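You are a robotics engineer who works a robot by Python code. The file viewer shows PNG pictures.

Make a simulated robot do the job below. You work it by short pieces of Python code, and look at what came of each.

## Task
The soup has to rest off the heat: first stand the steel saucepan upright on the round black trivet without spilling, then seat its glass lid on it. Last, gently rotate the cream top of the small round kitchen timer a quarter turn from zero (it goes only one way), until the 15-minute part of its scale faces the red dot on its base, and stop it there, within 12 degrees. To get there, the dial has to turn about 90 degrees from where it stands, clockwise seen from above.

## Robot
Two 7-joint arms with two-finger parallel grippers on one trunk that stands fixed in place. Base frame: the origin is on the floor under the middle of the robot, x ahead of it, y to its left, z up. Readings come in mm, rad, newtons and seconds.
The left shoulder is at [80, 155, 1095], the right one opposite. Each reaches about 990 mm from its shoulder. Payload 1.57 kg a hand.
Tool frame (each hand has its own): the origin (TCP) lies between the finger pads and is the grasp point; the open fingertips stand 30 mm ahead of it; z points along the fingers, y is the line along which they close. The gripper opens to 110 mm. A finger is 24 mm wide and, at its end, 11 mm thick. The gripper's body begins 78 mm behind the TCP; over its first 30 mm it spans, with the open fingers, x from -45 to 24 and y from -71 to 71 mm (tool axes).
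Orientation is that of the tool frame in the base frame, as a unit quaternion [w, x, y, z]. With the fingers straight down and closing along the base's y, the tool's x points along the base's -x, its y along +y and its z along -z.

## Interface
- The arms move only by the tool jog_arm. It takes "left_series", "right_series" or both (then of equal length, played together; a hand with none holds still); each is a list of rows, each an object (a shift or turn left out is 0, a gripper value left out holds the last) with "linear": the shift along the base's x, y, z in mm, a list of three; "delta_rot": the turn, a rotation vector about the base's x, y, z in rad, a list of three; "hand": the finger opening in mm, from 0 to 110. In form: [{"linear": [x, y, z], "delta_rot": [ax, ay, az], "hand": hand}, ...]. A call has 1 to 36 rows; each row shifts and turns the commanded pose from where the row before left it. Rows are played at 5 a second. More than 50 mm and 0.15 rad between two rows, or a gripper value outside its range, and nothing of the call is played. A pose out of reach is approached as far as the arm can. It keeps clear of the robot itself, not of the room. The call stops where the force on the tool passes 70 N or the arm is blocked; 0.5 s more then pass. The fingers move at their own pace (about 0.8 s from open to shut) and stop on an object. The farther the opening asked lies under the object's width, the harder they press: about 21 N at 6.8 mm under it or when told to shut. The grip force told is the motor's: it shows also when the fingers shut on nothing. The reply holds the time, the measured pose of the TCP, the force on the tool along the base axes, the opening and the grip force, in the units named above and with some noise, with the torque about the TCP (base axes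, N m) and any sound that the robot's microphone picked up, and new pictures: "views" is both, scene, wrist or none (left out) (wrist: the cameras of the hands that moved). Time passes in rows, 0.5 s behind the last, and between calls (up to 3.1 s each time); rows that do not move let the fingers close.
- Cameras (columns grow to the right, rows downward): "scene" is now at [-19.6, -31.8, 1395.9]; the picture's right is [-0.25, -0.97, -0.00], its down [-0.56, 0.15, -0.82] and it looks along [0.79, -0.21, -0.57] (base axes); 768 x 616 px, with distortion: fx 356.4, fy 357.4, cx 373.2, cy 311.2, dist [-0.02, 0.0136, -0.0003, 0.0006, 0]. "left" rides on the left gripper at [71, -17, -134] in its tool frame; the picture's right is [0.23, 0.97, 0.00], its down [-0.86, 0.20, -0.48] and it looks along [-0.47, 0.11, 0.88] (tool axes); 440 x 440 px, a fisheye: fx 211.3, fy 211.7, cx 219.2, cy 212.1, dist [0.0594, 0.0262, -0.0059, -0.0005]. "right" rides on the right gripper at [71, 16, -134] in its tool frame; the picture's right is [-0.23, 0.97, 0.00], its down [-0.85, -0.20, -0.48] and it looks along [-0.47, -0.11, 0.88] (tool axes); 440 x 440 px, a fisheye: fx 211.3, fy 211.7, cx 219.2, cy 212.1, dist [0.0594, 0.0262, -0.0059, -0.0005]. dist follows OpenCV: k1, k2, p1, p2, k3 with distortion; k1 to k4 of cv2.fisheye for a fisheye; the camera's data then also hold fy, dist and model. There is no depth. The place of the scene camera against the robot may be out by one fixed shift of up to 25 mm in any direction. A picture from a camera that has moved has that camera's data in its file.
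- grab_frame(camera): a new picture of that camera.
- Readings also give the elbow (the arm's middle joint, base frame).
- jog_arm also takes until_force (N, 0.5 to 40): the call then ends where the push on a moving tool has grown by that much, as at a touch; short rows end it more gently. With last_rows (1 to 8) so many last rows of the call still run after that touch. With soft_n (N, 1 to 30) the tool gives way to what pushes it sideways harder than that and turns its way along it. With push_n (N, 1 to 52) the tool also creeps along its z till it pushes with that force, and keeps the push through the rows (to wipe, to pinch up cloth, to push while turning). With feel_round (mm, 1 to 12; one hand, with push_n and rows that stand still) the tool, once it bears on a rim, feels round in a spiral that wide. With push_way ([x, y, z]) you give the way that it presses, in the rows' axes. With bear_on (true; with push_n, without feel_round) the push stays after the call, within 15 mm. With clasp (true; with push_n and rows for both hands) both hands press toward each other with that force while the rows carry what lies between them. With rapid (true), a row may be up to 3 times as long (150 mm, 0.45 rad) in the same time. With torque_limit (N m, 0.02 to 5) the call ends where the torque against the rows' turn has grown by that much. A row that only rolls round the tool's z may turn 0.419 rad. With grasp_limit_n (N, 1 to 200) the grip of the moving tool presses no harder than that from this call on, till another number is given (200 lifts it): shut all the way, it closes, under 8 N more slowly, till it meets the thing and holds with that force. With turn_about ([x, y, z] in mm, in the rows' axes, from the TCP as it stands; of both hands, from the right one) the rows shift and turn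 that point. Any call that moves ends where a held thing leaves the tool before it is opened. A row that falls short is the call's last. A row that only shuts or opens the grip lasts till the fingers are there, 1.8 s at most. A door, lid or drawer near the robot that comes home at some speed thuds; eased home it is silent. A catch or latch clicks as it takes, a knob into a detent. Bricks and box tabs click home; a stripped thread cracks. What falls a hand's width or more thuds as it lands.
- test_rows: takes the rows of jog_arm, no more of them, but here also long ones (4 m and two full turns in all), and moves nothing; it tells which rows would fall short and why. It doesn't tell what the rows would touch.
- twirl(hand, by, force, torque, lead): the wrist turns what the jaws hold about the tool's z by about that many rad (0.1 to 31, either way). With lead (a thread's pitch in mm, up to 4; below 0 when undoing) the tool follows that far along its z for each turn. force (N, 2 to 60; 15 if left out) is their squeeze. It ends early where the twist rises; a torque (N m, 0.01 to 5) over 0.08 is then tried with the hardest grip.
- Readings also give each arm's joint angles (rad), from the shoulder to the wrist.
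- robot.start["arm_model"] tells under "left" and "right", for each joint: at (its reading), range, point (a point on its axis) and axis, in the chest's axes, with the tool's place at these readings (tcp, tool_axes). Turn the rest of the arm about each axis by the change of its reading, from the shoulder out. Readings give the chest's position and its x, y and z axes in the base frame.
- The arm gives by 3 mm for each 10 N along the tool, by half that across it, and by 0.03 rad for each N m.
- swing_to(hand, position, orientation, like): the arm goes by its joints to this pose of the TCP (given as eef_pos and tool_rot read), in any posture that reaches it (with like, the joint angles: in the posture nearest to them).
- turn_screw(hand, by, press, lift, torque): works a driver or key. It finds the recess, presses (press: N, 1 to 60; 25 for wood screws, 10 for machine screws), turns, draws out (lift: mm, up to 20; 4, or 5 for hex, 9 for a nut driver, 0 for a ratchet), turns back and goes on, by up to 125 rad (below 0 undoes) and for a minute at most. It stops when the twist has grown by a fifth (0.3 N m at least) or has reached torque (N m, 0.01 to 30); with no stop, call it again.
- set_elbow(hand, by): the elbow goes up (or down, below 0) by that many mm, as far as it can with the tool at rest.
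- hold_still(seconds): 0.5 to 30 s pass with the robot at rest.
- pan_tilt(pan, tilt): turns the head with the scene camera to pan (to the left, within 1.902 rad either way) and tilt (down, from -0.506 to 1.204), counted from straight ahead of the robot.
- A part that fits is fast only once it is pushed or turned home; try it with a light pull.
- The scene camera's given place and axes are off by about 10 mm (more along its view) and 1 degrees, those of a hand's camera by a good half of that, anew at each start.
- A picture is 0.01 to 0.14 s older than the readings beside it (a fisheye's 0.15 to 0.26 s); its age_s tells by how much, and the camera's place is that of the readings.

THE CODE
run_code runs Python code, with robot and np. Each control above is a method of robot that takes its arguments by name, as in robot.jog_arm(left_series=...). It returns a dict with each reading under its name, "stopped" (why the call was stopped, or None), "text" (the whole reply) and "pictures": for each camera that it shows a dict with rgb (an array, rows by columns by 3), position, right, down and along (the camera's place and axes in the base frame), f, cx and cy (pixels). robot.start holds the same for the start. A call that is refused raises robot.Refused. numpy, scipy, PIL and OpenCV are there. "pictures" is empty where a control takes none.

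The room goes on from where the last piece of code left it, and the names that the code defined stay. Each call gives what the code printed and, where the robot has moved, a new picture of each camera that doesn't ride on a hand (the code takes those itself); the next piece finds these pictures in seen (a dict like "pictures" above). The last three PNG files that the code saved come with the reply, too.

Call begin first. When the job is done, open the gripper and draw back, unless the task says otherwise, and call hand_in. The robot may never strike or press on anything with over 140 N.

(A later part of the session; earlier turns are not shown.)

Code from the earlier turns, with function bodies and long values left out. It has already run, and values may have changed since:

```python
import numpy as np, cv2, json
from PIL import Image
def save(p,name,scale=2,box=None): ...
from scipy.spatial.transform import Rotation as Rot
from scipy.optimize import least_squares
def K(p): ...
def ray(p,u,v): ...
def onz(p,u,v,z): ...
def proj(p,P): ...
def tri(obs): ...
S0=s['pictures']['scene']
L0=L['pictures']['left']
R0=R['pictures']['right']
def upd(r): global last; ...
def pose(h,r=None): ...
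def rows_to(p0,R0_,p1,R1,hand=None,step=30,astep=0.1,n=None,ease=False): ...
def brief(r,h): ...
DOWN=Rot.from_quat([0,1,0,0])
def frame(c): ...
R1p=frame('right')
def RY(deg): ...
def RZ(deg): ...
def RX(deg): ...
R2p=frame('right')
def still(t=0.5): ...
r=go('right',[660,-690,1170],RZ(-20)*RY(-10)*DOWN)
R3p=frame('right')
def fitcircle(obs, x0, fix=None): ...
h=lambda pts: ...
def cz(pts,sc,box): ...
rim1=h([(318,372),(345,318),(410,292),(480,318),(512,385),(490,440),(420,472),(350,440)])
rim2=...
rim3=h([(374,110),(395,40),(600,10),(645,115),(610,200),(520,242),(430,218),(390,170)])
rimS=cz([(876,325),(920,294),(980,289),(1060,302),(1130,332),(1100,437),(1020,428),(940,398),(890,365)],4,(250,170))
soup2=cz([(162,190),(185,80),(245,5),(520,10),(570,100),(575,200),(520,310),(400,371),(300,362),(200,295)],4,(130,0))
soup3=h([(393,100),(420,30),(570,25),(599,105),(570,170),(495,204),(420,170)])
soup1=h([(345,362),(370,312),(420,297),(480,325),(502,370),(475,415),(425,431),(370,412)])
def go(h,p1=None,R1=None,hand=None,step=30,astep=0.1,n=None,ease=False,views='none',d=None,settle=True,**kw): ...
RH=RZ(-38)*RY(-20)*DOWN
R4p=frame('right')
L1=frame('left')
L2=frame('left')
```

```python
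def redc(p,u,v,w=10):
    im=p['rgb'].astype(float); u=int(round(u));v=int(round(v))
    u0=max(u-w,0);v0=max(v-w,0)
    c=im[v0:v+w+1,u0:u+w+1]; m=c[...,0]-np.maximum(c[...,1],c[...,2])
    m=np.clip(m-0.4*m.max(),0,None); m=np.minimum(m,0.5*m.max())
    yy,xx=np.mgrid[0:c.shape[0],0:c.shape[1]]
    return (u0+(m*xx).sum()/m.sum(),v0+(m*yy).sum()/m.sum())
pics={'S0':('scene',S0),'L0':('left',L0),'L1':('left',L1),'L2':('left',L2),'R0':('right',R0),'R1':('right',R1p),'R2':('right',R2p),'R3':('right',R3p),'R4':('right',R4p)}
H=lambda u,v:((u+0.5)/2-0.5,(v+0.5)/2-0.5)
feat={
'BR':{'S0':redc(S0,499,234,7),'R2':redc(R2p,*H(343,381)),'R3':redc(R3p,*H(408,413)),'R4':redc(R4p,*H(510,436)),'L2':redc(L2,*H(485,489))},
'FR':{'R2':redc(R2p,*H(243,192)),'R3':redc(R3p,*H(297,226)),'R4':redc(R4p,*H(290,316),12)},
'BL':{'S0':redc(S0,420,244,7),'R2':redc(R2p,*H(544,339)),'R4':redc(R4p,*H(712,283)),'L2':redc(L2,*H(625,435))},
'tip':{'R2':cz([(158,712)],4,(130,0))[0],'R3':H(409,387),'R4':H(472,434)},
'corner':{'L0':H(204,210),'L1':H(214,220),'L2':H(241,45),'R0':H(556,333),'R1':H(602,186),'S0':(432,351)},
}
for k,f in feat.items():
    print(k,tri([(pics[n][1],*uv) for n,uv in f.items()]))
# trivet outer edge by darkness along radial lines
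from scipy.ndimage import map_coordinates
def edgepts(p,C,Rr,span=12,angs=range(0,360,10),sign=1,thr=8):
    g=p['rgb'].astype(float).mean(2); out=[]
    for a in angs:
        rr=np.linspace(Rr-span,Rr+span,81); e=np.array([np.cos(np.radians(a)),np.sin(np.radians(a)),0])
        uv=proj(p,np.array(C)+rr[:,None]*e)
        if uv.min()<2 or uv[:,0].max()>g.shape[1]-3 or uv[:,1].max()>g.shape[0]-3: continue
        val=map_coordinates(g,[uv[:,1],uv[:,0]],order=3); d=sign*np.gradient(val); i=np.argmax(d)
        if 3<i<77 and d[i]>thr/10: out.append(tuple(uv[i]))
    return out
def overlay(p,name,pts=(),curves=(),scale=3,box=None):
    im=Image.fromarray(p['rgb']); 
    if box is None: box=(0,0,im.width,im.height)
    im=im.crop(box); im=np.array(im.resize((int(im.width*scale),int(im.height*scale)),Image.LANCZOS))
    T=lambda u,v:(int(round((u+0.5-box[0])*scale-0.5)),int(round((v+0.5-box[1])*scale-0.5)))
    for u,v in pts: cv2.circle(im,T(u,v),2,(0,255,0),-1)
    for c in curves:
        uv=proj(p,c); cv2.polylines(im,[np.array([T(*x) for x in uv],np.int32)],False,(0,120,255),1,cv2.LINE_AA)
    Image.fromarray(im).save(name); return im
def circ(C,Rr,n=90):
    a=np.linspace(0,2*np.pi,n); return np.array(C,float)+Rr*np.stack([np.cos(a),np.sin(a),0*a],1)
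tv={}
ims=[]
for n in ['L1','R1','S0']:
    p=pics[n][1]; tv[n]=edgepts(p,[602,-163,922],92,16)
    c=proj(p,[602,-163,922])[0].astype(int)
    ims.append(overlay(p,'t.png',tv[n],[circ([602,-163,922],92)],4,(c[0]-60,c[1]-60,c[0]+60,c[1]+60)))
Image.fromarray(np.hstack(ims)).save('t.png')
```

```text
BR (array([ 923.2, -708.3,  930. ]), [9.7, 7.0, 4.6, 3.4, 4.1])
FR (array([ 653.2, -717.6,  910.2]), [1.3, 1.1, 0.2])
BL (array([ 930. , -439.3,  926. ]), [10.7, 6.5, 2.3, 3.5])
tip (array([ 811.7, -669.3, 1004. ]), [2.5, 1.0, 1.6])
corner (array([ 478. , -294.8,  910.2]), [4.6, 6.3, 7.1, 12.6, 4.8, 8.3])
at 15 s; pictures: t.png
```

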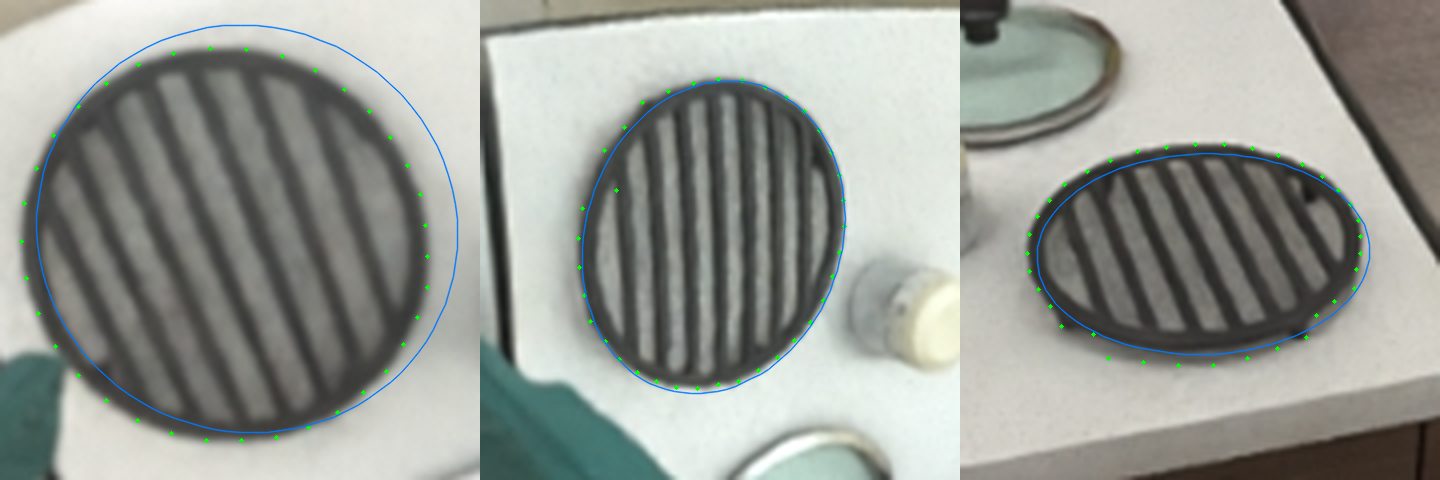

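```python
def corr(p,c):
    A=np.stack([p['right'],p['down'],p['along']],1).astype(float)
    U,_,Vt=np.linalg.svd(A);A=U@Vt
    q=dict(p); q['position']=np.array(p['position'])+A@c[:3]; B=A@Rot.from_rotvec(np.radians(c[3:])).as_matrix()
    q['right'],q['down'],q['along']=B[:,0],B[:,1],B[:,2]; return q
tv['L0']=edgepts(L0,[605,-168,918],92,14,angs=[a for a in range(0,360,10) if not(250<a or a<10)])
tv['L2']=edgepts(L2,[605,-168,918],92,14,angs=range(230,340,8))
tv['R2']=edgepts(R2p,[605,-168,918],92,14,angs=list(range(250,360,10))+[0,10,20])
rim4=h([(196,85),(213,0),(555,0),(572,85),(548,175),(490,236),(400,266),(310,250),(235,188)])
circles={'trivet':(tv,[605,-166,918,92]),
 'rim':({'R1':rim1,'R2':rim2,'R3':rim3,'R4':rim4,'S0':rimS[:5]},[611,-518,1019,87])}
cams=['scene','left','right']
def BA(feat,circles,cal0=None,verbose=True):
    fk=list(feat);ck=list(circles)
    X0=[tri([(pics[n][1],*uv) for n,uv in feat[k].items()])[0] for k in fk]
    x0=np.concatenate([np.zeros(18)]+X0+[circles[k][1] for k in ck])
    def unpack(x):
        cal={c:x[6*i:6*i+6] for i,c in enumerate(cams)}
        F={k:x[18+3*i:21+3*i] for i,k in enumerate(fk)}; o=18+3*len(fk)
        C={k:x[o+4*i:o+4*i+4] for i,k in enumerate(ck)}
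        return cal,F,C
    def res(x,show=False):
        cal,F,C=unpack(x); P={n:corr(p,cal[c]) for n,(c,p) in pics.items()}; out=[]
        for k in fk:
            for n,uv in feat[k].items():
                e=(proj(P[n],F[k])[0]-uv); out+=list(e/0.7)
                if show: print(' ',k,n,e)
        for k in ck:
            for n,pts in circles[k][0].items():
                if not pts: continue
                cur=proj(P[n],circ(C[k][:3],C[k][3],181)); a=cur[:-1];b=cur[1:];es=[]
                for uv in pts:
                    i=np.argmin(np.linalg.norm((a+b)/2-uv,axis=1)); t=(b[i]-a[i]);t/=np.linalg.norm(t);w=uv-a[i]
                    es.append(t[0]*w[1]-t[1]*w[0])
                out+=list(np.array(es)/(0.7*max(1,np.sqrt(len(pts)/6))))
                if show: print(' ',k,n,'rms',round(float(np.sqrt(np.mean(np.square(es)))),2),len(es))
        out+=list(cal['scene']/[12,12,15,.7,.7,.7])+list(cal['left']/[4,4,5,.45,.45,.45])+list(cal['right']/[4,4,5,.45,.45,.45])
        if 'BL' in F: out+=[(F['BL'][2]-F['BR'][2])/1,(F['FR'][2]-F['BR'][2])/1]
        return np.array(out)
    o=least_squares(res,x0,loss='soft_l1',x_scale=np.where((np.arange(len(x0))<18)&(np.arange(len(x0))%6>=3),0.2,1))
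    if verbose: res(o.x,True)
    return unpack(o.x)
cal,F,C=BA(feat,circles)
np.set_printoptions(precision=2,suppress=True)
print(cal);print(F);print(C)
```

```text
BR S0 [-0.1 -0.1]
  BR R2 [ 0.2 -0.2]
  BR R3 [-0.8 -0.3]
  BR R4 [0.4 0.3]
  BR L2 [-0.1 -0. ]
  FR R2 [ 0. -0.]
  FR R3 [-0.7 -0.4]
  FR R4 [0.9 0. ]
  BL S0 [ 0.  -0.4]
  BL R2 [ 0.1 -0.3]
  BL R4 [0.3 0.3]
  BL L2 [-0.3 -0.3]
  tip R2 [0.4 0.4]
  tip R3 [-0.3 -0.5]
  tip R4 [0.  0.1]
  corner L0 [-0.3  0.7]
  corner L1 [-1.1 -0.1]
  corner L2 [ 0.2 -0.4]
  corner R0 [0.6 3. ]
  corner R1 [ 0.1 -0.1]
  corner S0 [1.  1.5]
  trivet L1 rms 0.34 36
  trivet R1 rms 1.16 36
  trivet S0 rms 1.63 36
  trivet L0 rms 0.39 25
  trivet L2 rms 0.2 12
  trivet R2 rms 0.77 14
  rim R1 rms 1.13 8
  rim R2 rms 1.06 11
  rim R3 rms 1.2 8
  rim R4 rms 0.73 9
  rim S0 rms 1.03 5
{'scene': array([ 7.98, -8.18, 19.44, -0.76,  0.18,  0.05]), 'left': array([ 4.4 , -0.8 , -3.67,  0.47,  0.03, -0.19]), 'right': array([ 2.86,  3.48,  3.31, -0.44, -0.13, -0.85])}
{'BR': array([ 941.8 , -720.15,  916.93]), 'FR': array([ 659.88, -720.35,  917.1 ]), 'BL': array([ 939.69, -443.09,  916.76]), 'tip': array([ 814.29, -668.82, 1012.06]), 'corner': array([ 478.66, -296.28,  908.16])}
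{'trivet': array([ 602.7 , -169.2 ,  921.26,   90.79]), 'rim': array([ 619.94, -520.48, 1013.63,   88.46])}
at 15 s; pictures: none, as the robot has not moved
```

```python
np.set_printoptions(precision=1,suppress=True)
def cp(n): c,p=pics[n]; return corr(p,cal[c])
def shot(c,name=None):
    p=frame(c)
    if name: pics[name]=(c,p)
    return corr(p,cal[c])
PC=C['rim'][:3].copy(); az=-37.4
er=np.array([np.cos(np.radians(az)),np.sin(np.radians(az)),0]); et=np.array([-er[1],er[0],0]); ez=np.array([0,0,1.])
def onplane(p,u,v,P0,n):
    o,d=ray(p,u,v); return o+d*((P0-o)@n)/(d@n)
def loc(P): return np.array([(P-PC)@er,(P-PC)@et,P[2]])
for uv in [(386,481),(400,488),(415,498),(430,518)]:
    print(loc(onplane(cp('L2'),*H(*uv),PC,et)))
for uv in [(416,265),(447,260),(432,330),(461,330),(452,400),(478,400),(472,434)]:
    print(loc(onz(cp('R4'),*H(*uv),1005)))
RH=RZ(az)*RY(-20)*DOWN
go('right',PC+er*100+ez*65,RH,hand=70)
R5=shot('right','R5')
overlay(R5,'r.png',curves=[circ(PC,88.5),np.array([PC+er*88-ez*10,F['tip']])],scale=2)
L3=shot('left','L3')
overlay(L3,'l.png',curves=[circ(PC,88.5)],scale=7,box=(120,170,260,280));
```

```text
[136.2   0.  995.8]
[169.6   0.  991.5]
[211.3   0.  989.3]
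[263.8   0.  999.8]
[  93.2   -7.6 1005. ]
[  94.5   10.6 1005. ]
[ 141.5   -9.1 1005. ]
[ 146.3    9.4 1005. ]
[ 208.7   -8.9 1005. ]
[ 214.1   10.5 1005. ]
[ 252.7   -0.3 1005. ]
right t 16.8 pos [ 698.9 -582.3 1079.8] q [0.166, 0.318, 0.932, -0.055] F [-0.4, 0.3, 0.5] T [0.04, -0.03, -0.03] open 70.1 grip 0.1 stop None []
at 17 s; pictures: scene, r.png, l.png
```

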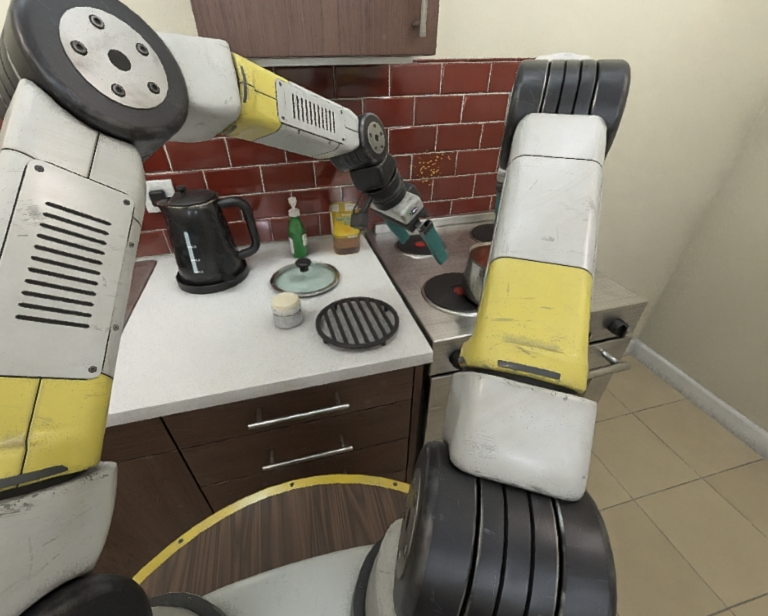

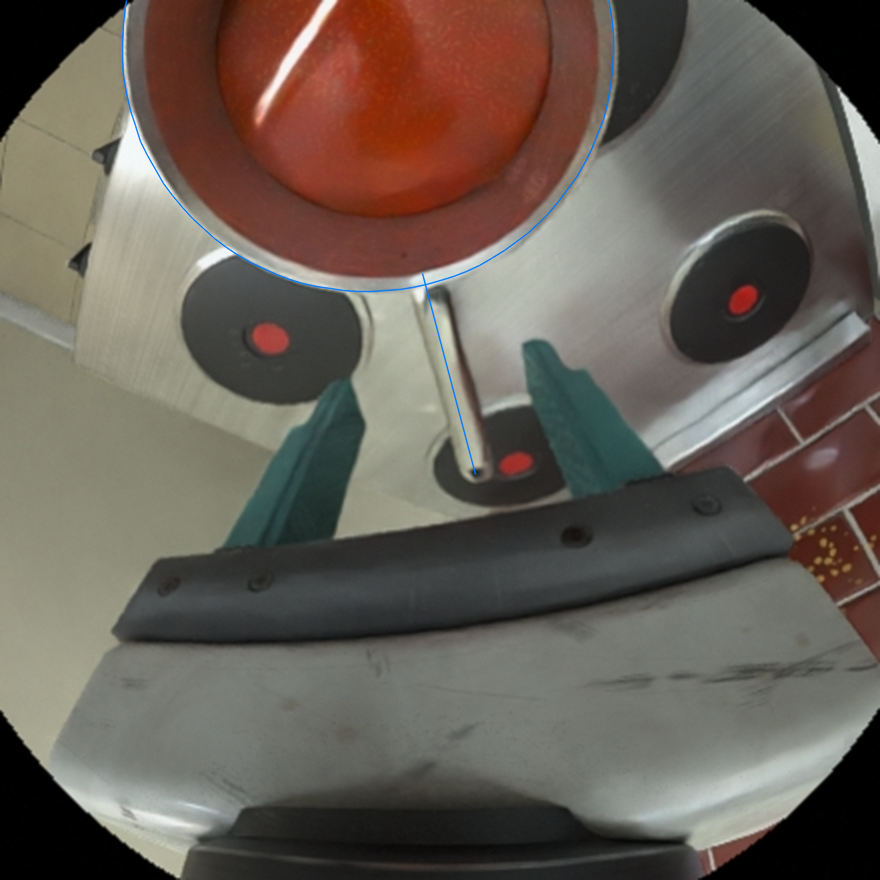

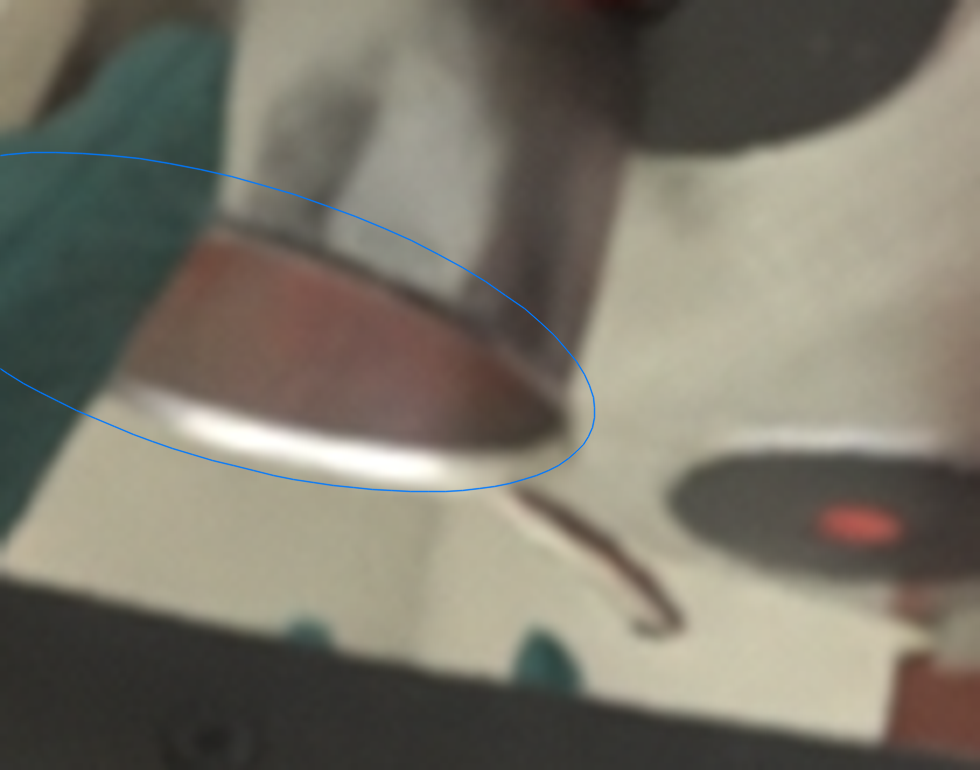

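```python
rimL3=cz([(222,212),(300,243),(380,278),(460,318),(530,365),(572,415),(550,462),(480,482),(400,483),(300,466),(200,438),(120,402)],7,(120,170))
rim5=h([(124,30),(127,100),(160,185),(225,250),(300,284),(380,292),(470,275),(550,222),(600,145),(618,70),(615,10)])
rimL1=h([(20,405),(22,440),(45,480),(80,512),(40,388),(70,403),(105,438),(125,468)])
def tcirc(x,n=181):
    Rm=Rot.from_rotvec([np.radians(x[4]),np.radians(x[5]),0]); return x[:3]+Rm.apply(circ([0,0,0],x[3],n))
def curve_res(p,cur3,pts):
    cur=proj(p,cur3); a=cur[:-1];b=cur[1:];es=[]
    for uv in pts:
        i=np.argmin(np.linalg.norm((a+b)/2-uv,axis=1)); t=(b[i]-a[i]);t/=np.linalg.norm(t);w=uv-a[i]
        es.append(t[0]*w[1]-t[1]*w[0])
    return es
def fit_t(obs,x0,level=False):
    def res(x):
        out=[]
        for p,pts in obs: out+=curve_res(p,tcirc(x),pts)
        if level: out+=[x[4]*100,x[5]*100]
        return np.array(out)
    o=least_squares(res,np.array(x0,float),loss='soft_l1'); return o.x,np.sqrt(np.mean(o.fun**2))
obs=[(cp('R1'),rim1),(cp('R2'),rim2),(cp('R3'),rim3),(cp('R4'),rim4),(cp('R5'),rim5),(cp('S0'),rimS[:5]),(cp('L3'),rimL3)]
xr,e=fit_t(obs,[620,-520,1014,88,3,0]); print(xr,e)
soup4=h([(257,70),(268,15),(520,10),(530,70),(510,140),(460,193),(390,209),(320,190),(275,140)])
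soup5=h([(217,55),(222,10),(546,10),(552,60),(530,130),(470,195),(380,217),(300,195),(240,130)])
print(fit_t([(cp('R1'),soup1),(cp('R2'),soup2),(cp('R3'),soup3),(cp('R4'),soup4),(cp('R5'),soup5)],[620,-520,960,80,0,0],True))
print(fit_t([(cp('R1'),soup1),(cp('R2'),soup2),(cp('R3'),soup3),(cp('R4'),soup4),(cp('R5'),soup5)],[620,-520,960,80,0,0]))
a=overlay(cp('L3'),'l.png',curves=[tcirc(xr)],scale=5,box=(100,130,260,280))
b=overlay(cp('S0'),'s.png',curves=[tcirc(xr)],scale=8,box=(440,215,560,325))
print('tip',tri([(cp('R2'),*feat['tip']['R2']),(cp('R3'),*feat['tip']['R3']),(cp('R4'),*feat['tip']['R4']),(cp('R5'),*H(478,471)),(cp('L3'),*cz([(655,622)],7,(120,170))[0])]))
save(R5,'r.png',6,(170,120,290,260))
```

```text
[ 619.5 -522.6 1015.4   88.5    4.4   -1.2] 1.0975414134632293
(array([ 621.1, -516.3,  941.6,   83.1,    0. ,   -0. ]), np.float64(1.6539237546524057))
(array([ 621. , -516.8,  942.7,   82.7,    1.3,   -0.2]), np.float64(1.6508069277833561))
tip (array([ 821.2, -672.6, 1003.9]), [0.7, 2.0, 2.1, 0.9, 1.6])
at 17 s; pictures: l.png, s.png, r.png
```

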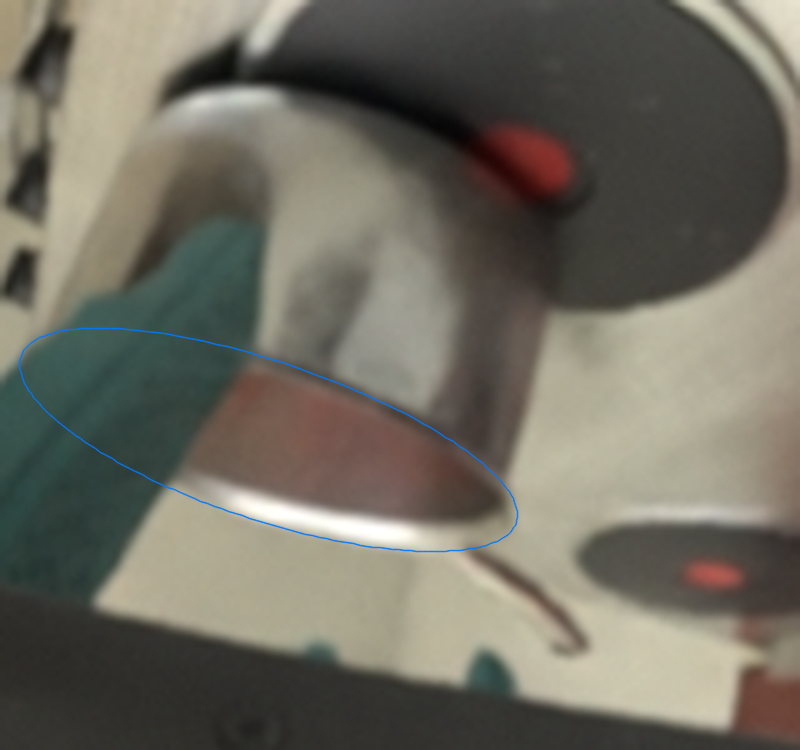

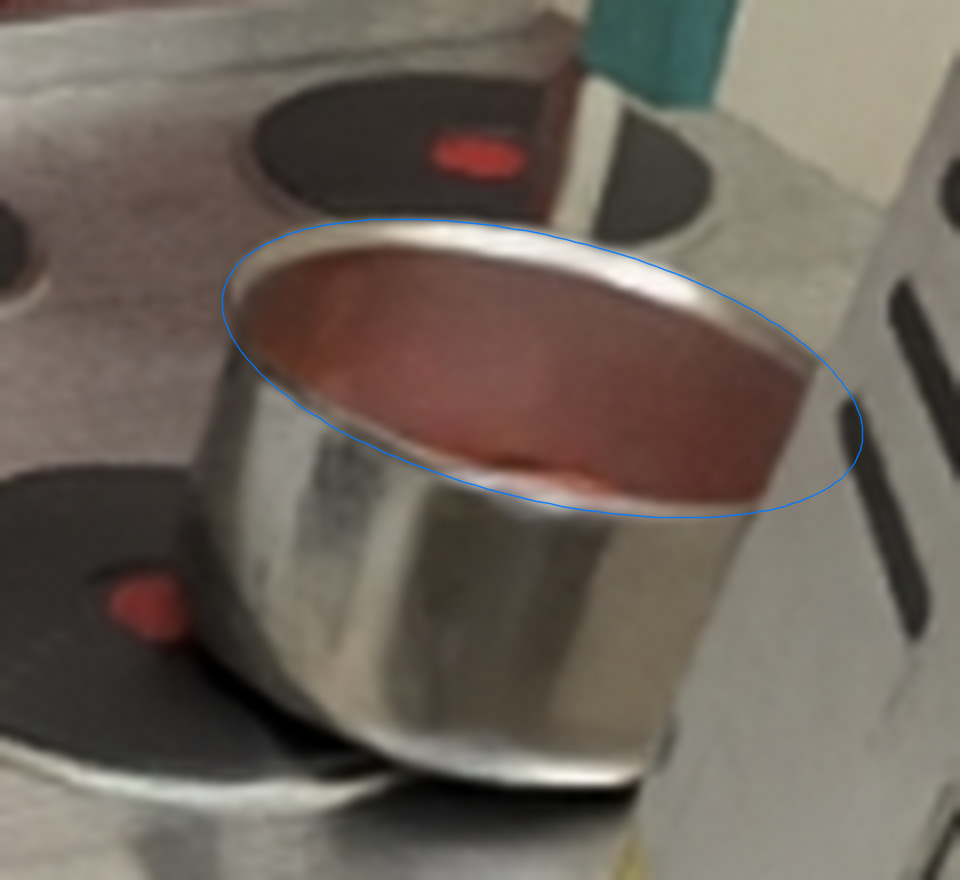

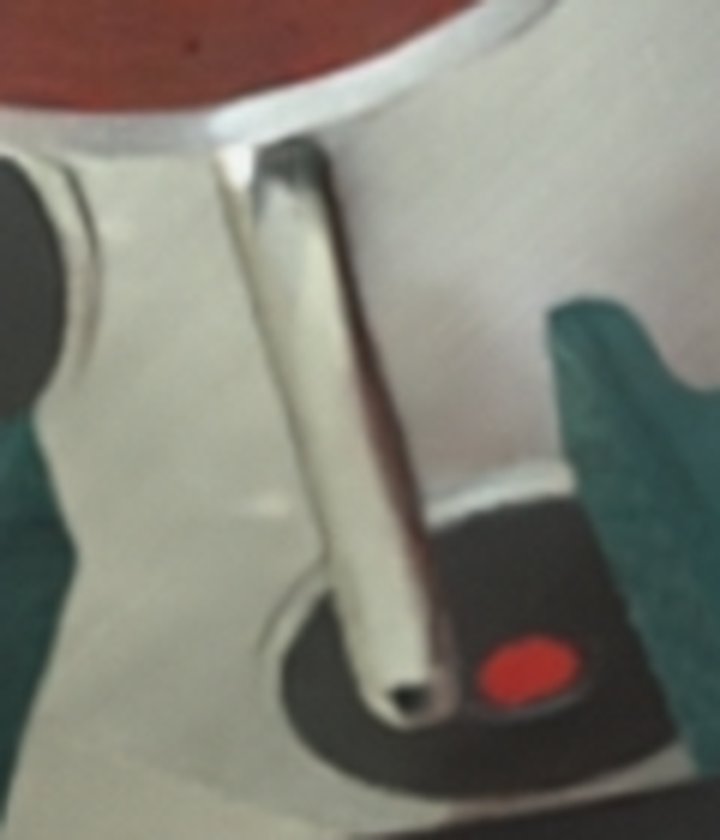

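```python
PC=xr[:3].copy(); RT=Rot.from_rotvec([np.radians(xr[4]),np.radians(xr[5]),0])
for a_,b_ in [((217,165),(330,150)),((255,320),(368,310)),((297,450),(405,440)),((330,590),(438,570)),((362,690),(458,690))]:
    A=loc(onz(R5,*cz([a_],6,(170,120))[0],995));B=loc(onz(R5,*cz([b_],6,(170,120))[0],995)); print(A,B,(A+B)/2,B[1]-A[1])
for uv in [(505,495),(560,530),(610,570),(655,620)]:
    print(loc(onplane(cp('L3'),*cz([uv],7,(120,170))[0],PC+et*3,et)))
# finger tips in tool frame
p,Rr=pose('right')
for uv in [(347,380),(524,343),(366,425),(537,420)]:
    o,d=ray(R5,*H(*uv)); o=Rr.inv().apply(o-p); d=Rr.inv().apply(d)
    print(uv,'at z=30',o+d*(30-o[2])/d[2],' at |y|=35',o+d*((35 if uv[0]>440 else -35)-o[1])/d[1])
```

```text
[102.2  -6.5 995. ] [104.2  12.6 995. ] [103.2   3.  995. ] 19.02773085497809
[136.2  -8.1 995. ] [139.4  12.8 995. ] [137.8   2.4 995. ] 20.80663538346692
[171.1  -7.6 995. ] [174.3  14.3 995. ] [172.7   3.4 995. ] 21.971106736730107
[216.9  -9.8 995. ] [217.1  15.6 995. ] [217.    2.9 995. ] 25.332280322282113
[258.7  -9.5 995. ] [266.6  14.6 995. ] [262.6   2.5 995. ] 24.096905871655
[129.3   3.  998.2]
[167.2   3.  995.9]
[207.3   3.  996.3]
[ 250.1    3.  1001.9]
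(347, 380) at z=30 [  7.  -37.1  30. ]  at |y|=35 [  9.2 -35.   23.9]
(524, 343) at z=30 [ 7.3 37.9 30. ]  at |y|=35 [15.6 35.   6.9]
(366, 425) at z=30 [-15.5 -35.4  30. ]  at |y|=35 [-14.8 -35.   28.6]
(537, 420) at z=30 [-28.9  39.1  30. ]  at |y|=35 [-11.2  35.   -0.6]
at 17 s; pictures: none, as the robot has not moved
```

```python
RG=RT*RZ(az)*RY(-18)*DOWN
G=PC+er*115+et*2.8; G[2]=996
zt=RG.apply([0,0,1])
go('right',G+np.array([0,0,50]),RG,hand=55)
go('right',G,RG,step=10,until_force=4)
R6=shot('right','R6'); save(R6,'r.png',2)
L4=shot('left'); save(L4,'l.png',6,(100,130,260,280))
```

```text
right t 18.5 pos [ 713.6 -592.2 1045.5] q [0.147, 0.322, 0.935, -0.013] F [-0.3, -0.8, 0.8] T [0.04, 0.0, -0.05] open 54.9 grip 0.1 stop None []
right t 21.4 pos [ 711.2 -589.1  996.1] q [0.146, 0.322, 0.935, -0.01] F [0.0, 0.1, 0.0] T [0.0, 0.0, -0.01] open 54.9 grip 0.0 stop None []
at 21 s; pictures: scene, r.png, l.png
```

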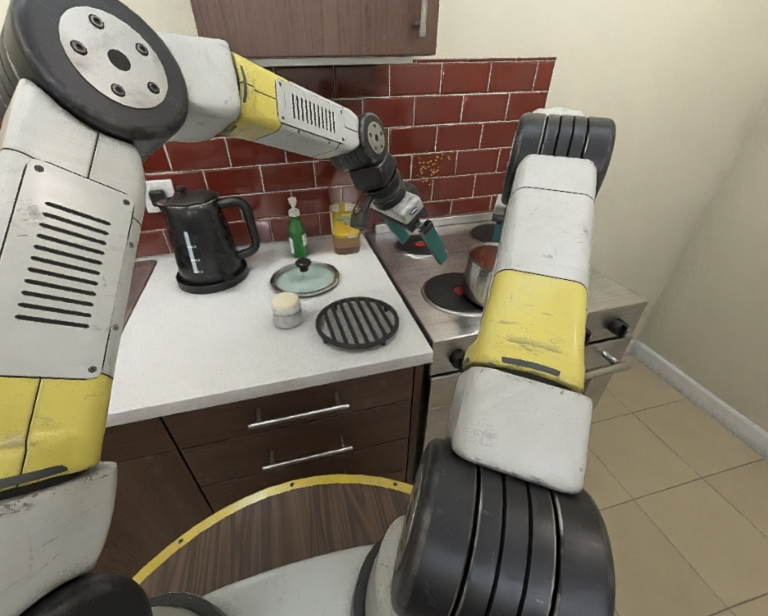

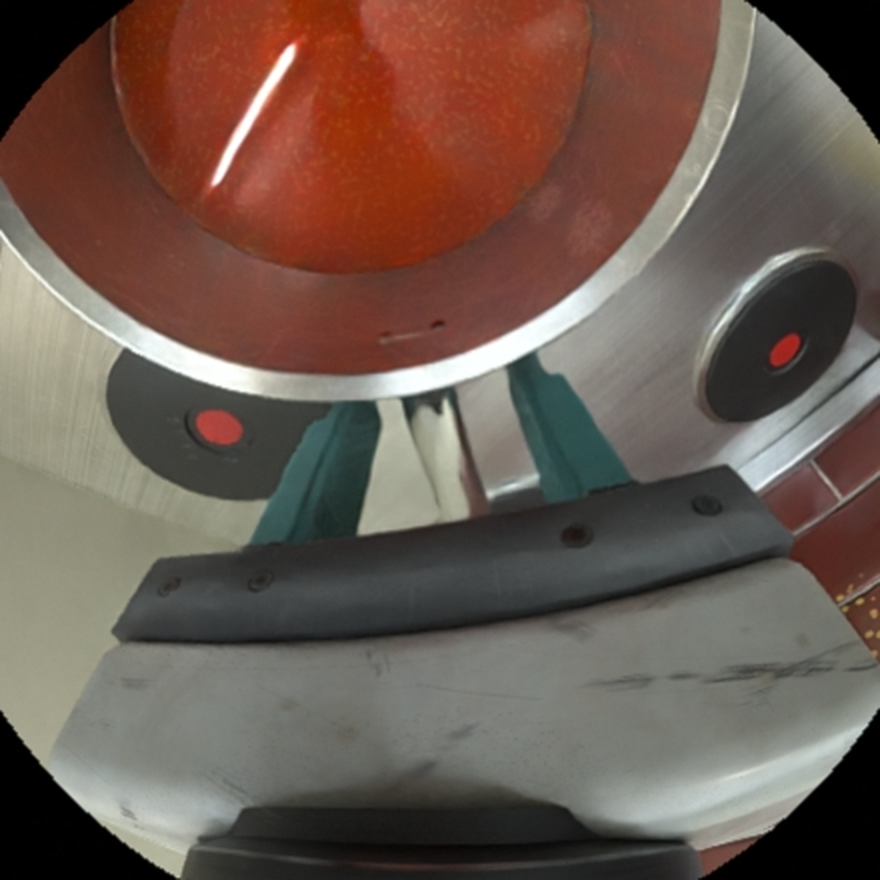

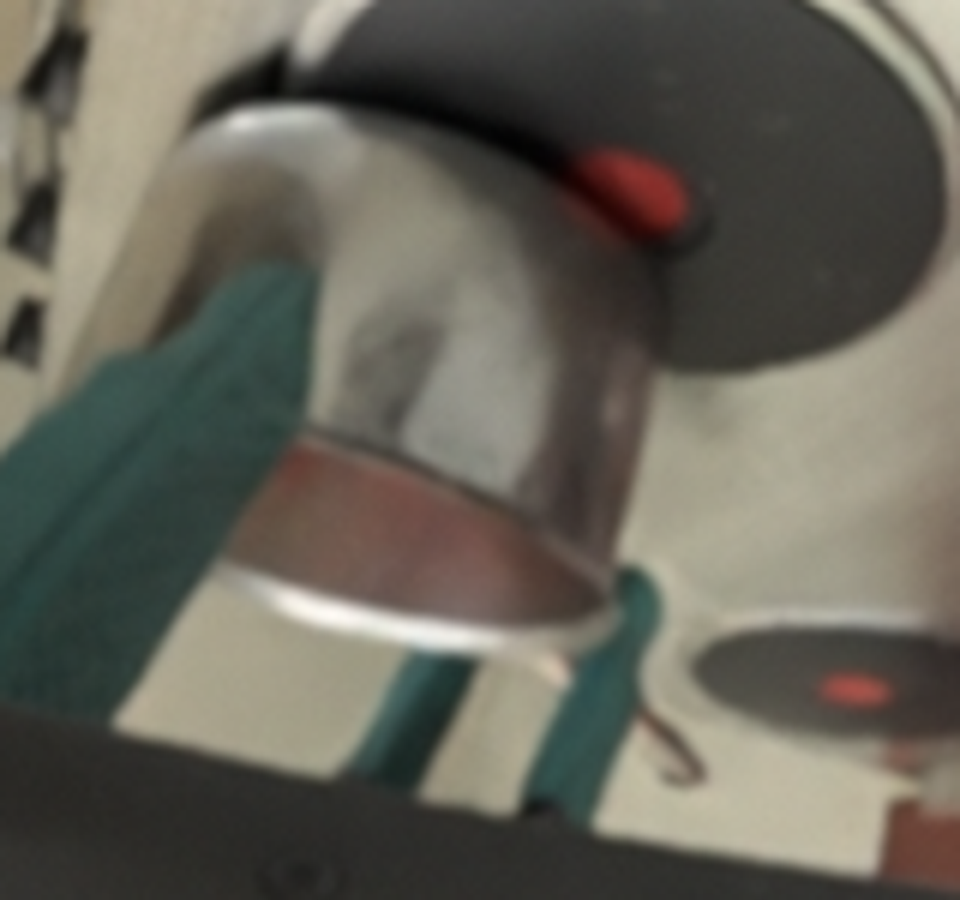

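```python
p,Rr=pose('right')
def tool(P,h='right'):
    p,Rr=pose(h); return Rr.inv().apply(P-p)
for a_,b_ in [((403,399),(456,392)),((420,460),(472,452)),((442,520),(488,512))]:
    A=onz(R6,*H(*a_),996);B=onz(R6,*H(*b_),996); print(tool(A),tool(B),tool((A+B)/2),loc((A+B)/2))
rim6=h([(0,235),(60,298),(140,355),(230,390),(320,402),(410,396),(490,374),(570,335),(650,268),(710,180),(745,90),(755,20)])
obs6=obs+[(R6,rim6)]
xr6,e=fit_t(obs6,xr); print(xr6,e)
print(fit_t([(R6,rim6)]*3+obs,xr))
soup6=h([(112,20),(120,100),(160,183),(230,245),(340,273),(440,260),(520,205),(575,120),(592,30)])
print(fit_t([(cp('R1'),soup1),(cp('R2'),soup2),(cp('R3'),soup3),(cp('R4'),soup4),(cp('R5'),soup5),(R6,soup6)],[620,-520,945,80,0,0],True))
overlay(R6,'r.png',curves=[tcirc(xr),np.array([p+Rr.apply([x,0,0]) for x in(-60,0,30)])],scale=2);
```

```text
[ 8.3 -7.6 -2.9] [ 6.1 10.4 -0.9] [ 7.2  1.4 -1.9] [105.7   4.3 996. ]
[-22.8  -9.7   6. ] [-24.8  10.9   8.2] [-23.8   0.6   7.1] [138.    3.5 996. ]
[-66.4 -10.4  18.7] [-68.2  11.7  20.9] [-67.3   0.7  19.8] [183.4   3.6 996. ]
[ 619.3 -522.5 1015.6   88.8    4.8   -2.7] 1.3976081621471232
(array([ 619.6, -522.6, 1015.9,   88.9,    5.2,   -2.7]), np.float64(1.3449247307357572))
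(array([ 622.1, -516.2,  939.1,   84. ,    0. ,   -0. ]), np.float64(1.7343970720950734))
at 21 s; pictures: r.png
```

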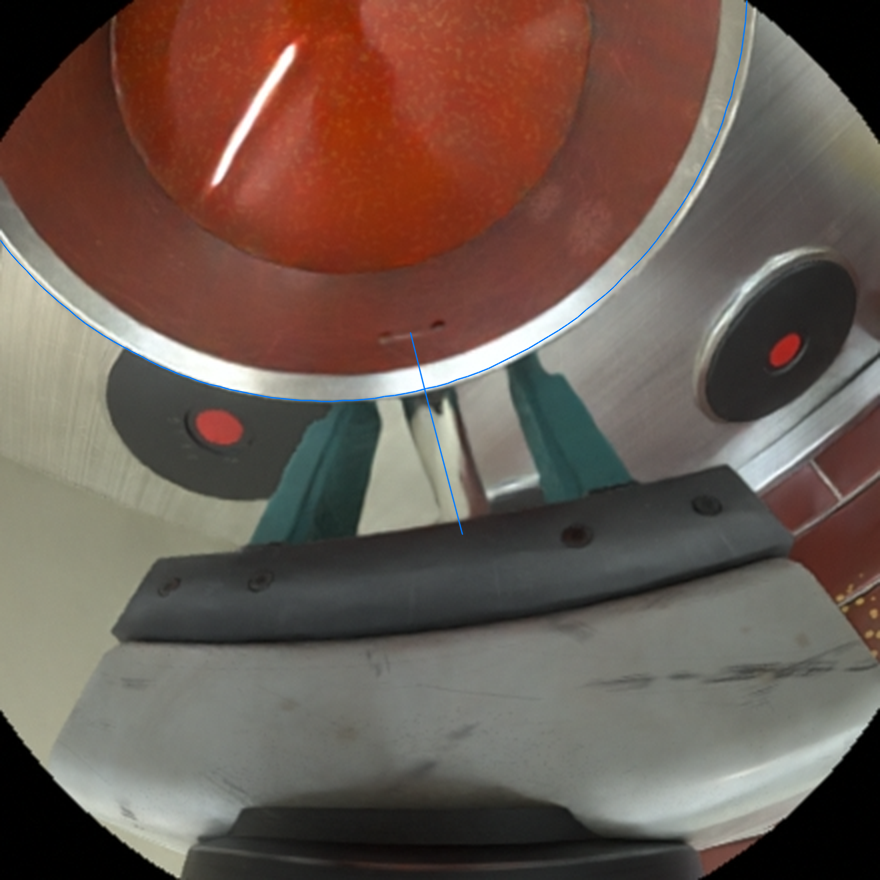

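```python
def grip(h,w,n=1,**kw):
    r=upd(robot.jog_arm(**{h+'_series':[{'hand':w}]*n},**kw)); 
    for l in r['text'].split('\n'):
        if not any(l.startswith(x) for x in('time','left_','right_','chest','head','right joints allow','left joints allow')): print('  !',l)
    brief(still(),h); return r
grip('right',26); grip('right',0,3)
R7=shot('right'); 
for i in range(4):
    go('right',d=[0,0,4],n=2)
R8=shot('right'); Image.fromarray(np.hstack([R7['rgb'],R8['rgb']])).resize((1584,792),Image.LANCZOS).save('r.png')
L5=shot('left'); save(L5,'l.png',6,(100,130,260,280))
```

```text
right t 22.7 pos [ 712.6 -589.6  995. ] q [0.145, 0.322, 0.935, -0.009] F [-0.3, -0.6, 0.2] T [0.0, 0.01, -0.02] open 25.9 grip 0.0 stop None []
right t 24.4 pos [ 712.1 -589.8  995. ] q [0.144, 0.319, 0.937, -0.009] F [-1.5, -2.1, 0.8] T [-0.08, -0.01, 0.2] open 20.3 grip 21.5 stop None []
right t 25.7 pos [ 710.4 -589.2  998.6] q [0.145, 0.322, 0.935, -0.011] F [-1.1, 0.7, -3.5] T [-0.12, -0.05, 0.02] open 20.4 grip 21.5 stop None []
right t 26.9 pos [ 711.7 -587.2 1000.8] q [0.145, 0.322, 0.935, -0.011] F [-1.1, 0.6, -4.9] T [-0.08, -0.09, 0.05] open 20.4 grip 21.4 stop None []
right t 28.1 pos [ 712.4 -590.6 1005.3] q [0.145, 0.323, 0.935, -0.01] F [-1.2, -0.2, -4.0] T [-0.01, -0.08, 0.02] open 20.4 grip 20.5 stop None []
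right t 29.3 pos [ 712.9 -588.4 1010.5] q [0.145, 0.32, 0.936, -0.01] F [-0.5, 0.0, -4.9] T [-0.1, -0.09, 0.15] open 20.4 grip 21.0 stop None []
at 29 s; pictures: scene, r.png, l.png
```

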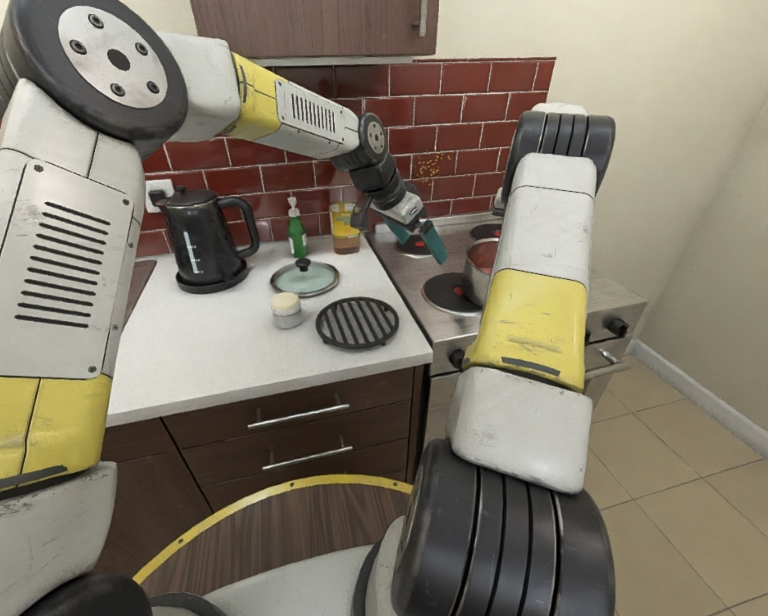

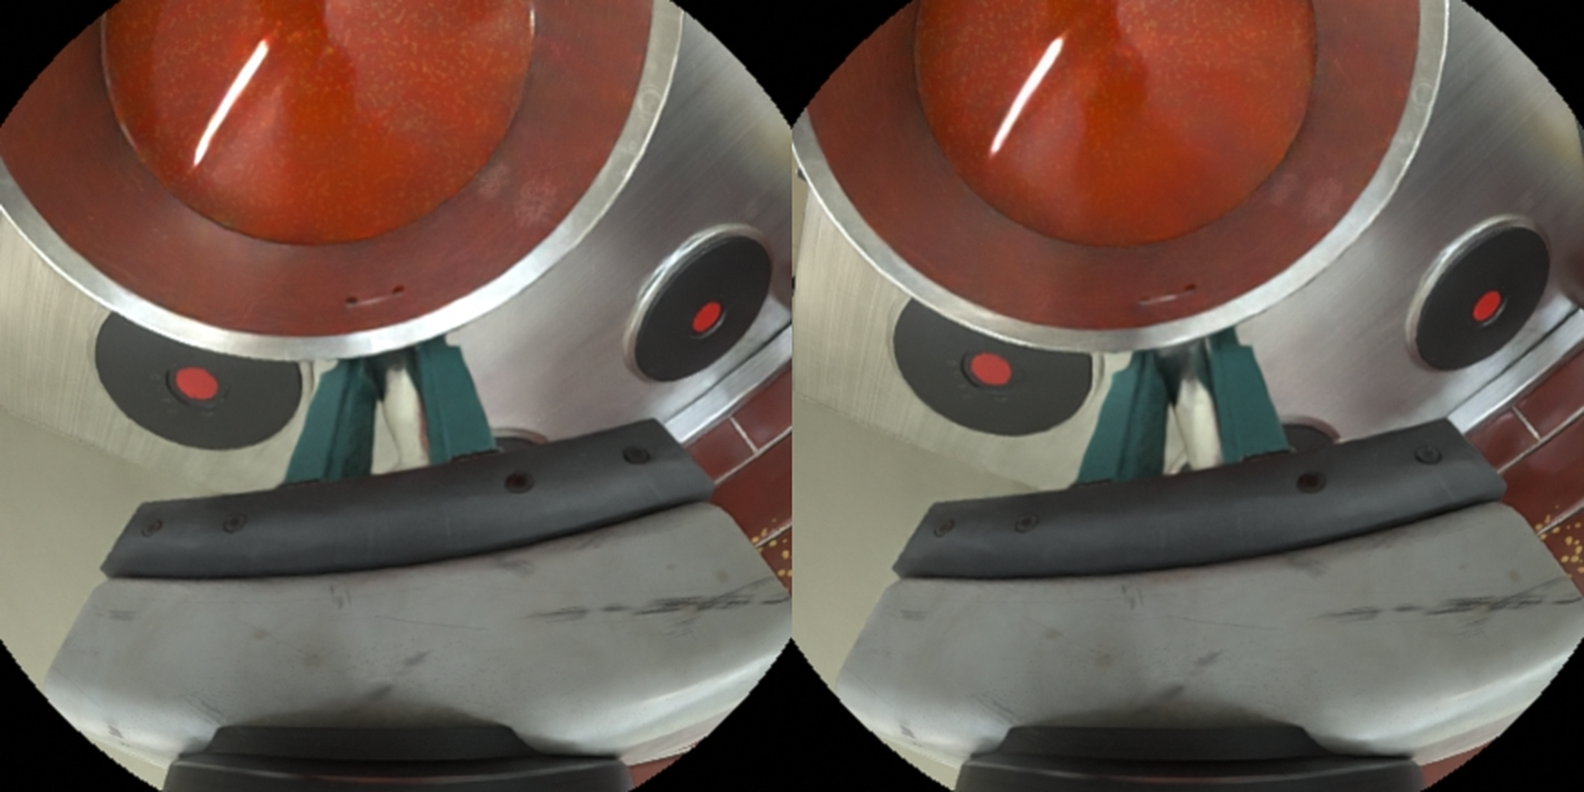

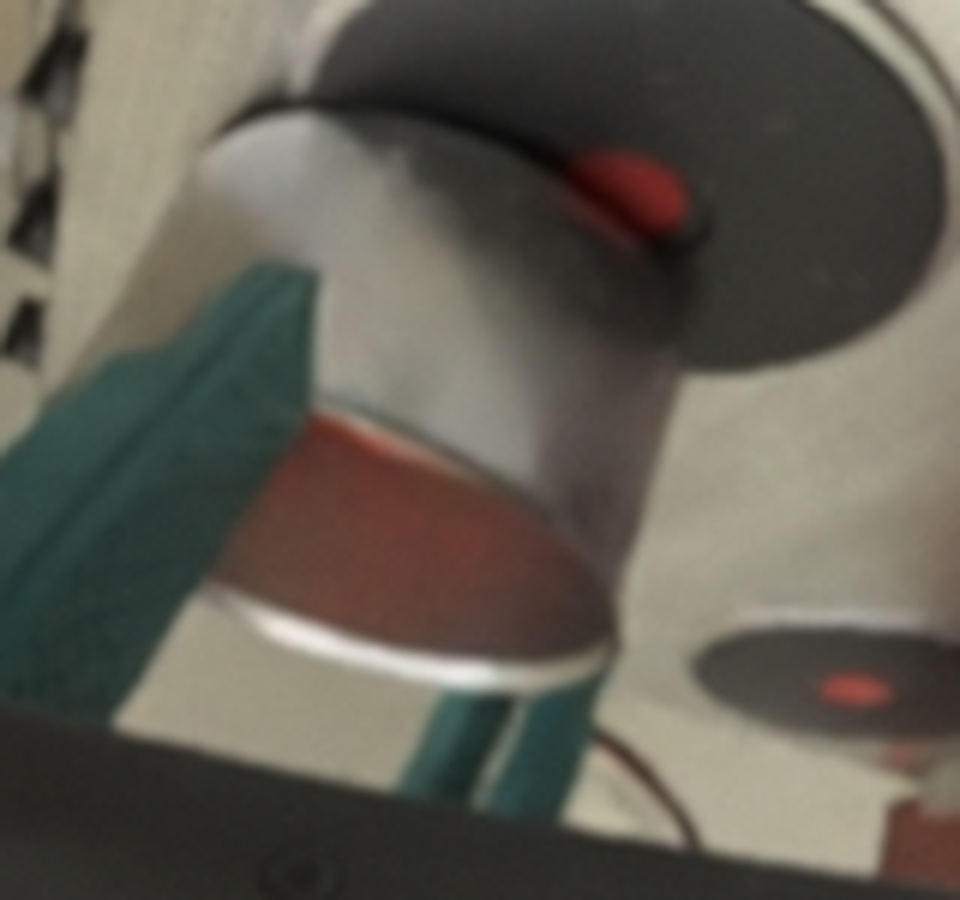

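```python
go('right',[712.1,-589.8,1002],RG,n=5)
go('right',[712.1,-589.8,995.5],RG,n=5)
grip('right',50,2)
R9=shot('right','R9'); 
go('right',pose('right')[0]+np.array([0,0,85]),step=15)
R10=shot('right','R10'); L6=shot('left','L6')
a=overlay(R9,'r9.png',curves=[tcirc(xr)],scale=2)
a=overlay(R10,'r.png',curves=[tcirc(xr)],scale=2)
a=overlay(L6,'l.png',curves=[tcirc(xr)],scale=5,box=(100,130,260,280))
```

```text
right t 31.3 pos [ 711.1 -589.5 1002.8] q [0.147, 0.327, 0.934, -0.009] F [1.5, -0.8, -1.6] T [-0.02, 0.01, 0.02] open 20.4 grip 21.1 stop None []
right t 33.0 pos [ 712.4 -589.4  996.5] q [0.148, 0.323, 0.935, -0.009] F [2.1, -1.3, 2.6] T [0.08, -0.03, -0.05] open 20.4 grip 21.3 stop None []
right t 34.4 pos [ 711.8 -589.3  995. ] q [0.147, 0.321, 0.935, -0.014] F [0.5, 0.6, 0.3] T [0.01, -0.01, 0.01] open 50.1 grip 0.1 stop None []
right t 36.6 pos [ 713.2 -591.8 1080.6] q [0.147, 0.321, 0.935, -0.014] F [0.5, -0.4, 0.0] T [0.02, 0.03, 0.02] open 50.1 grip 0.1 stop None []
at 37 s; pictures: scene, r9.png, r.png, l.png
```

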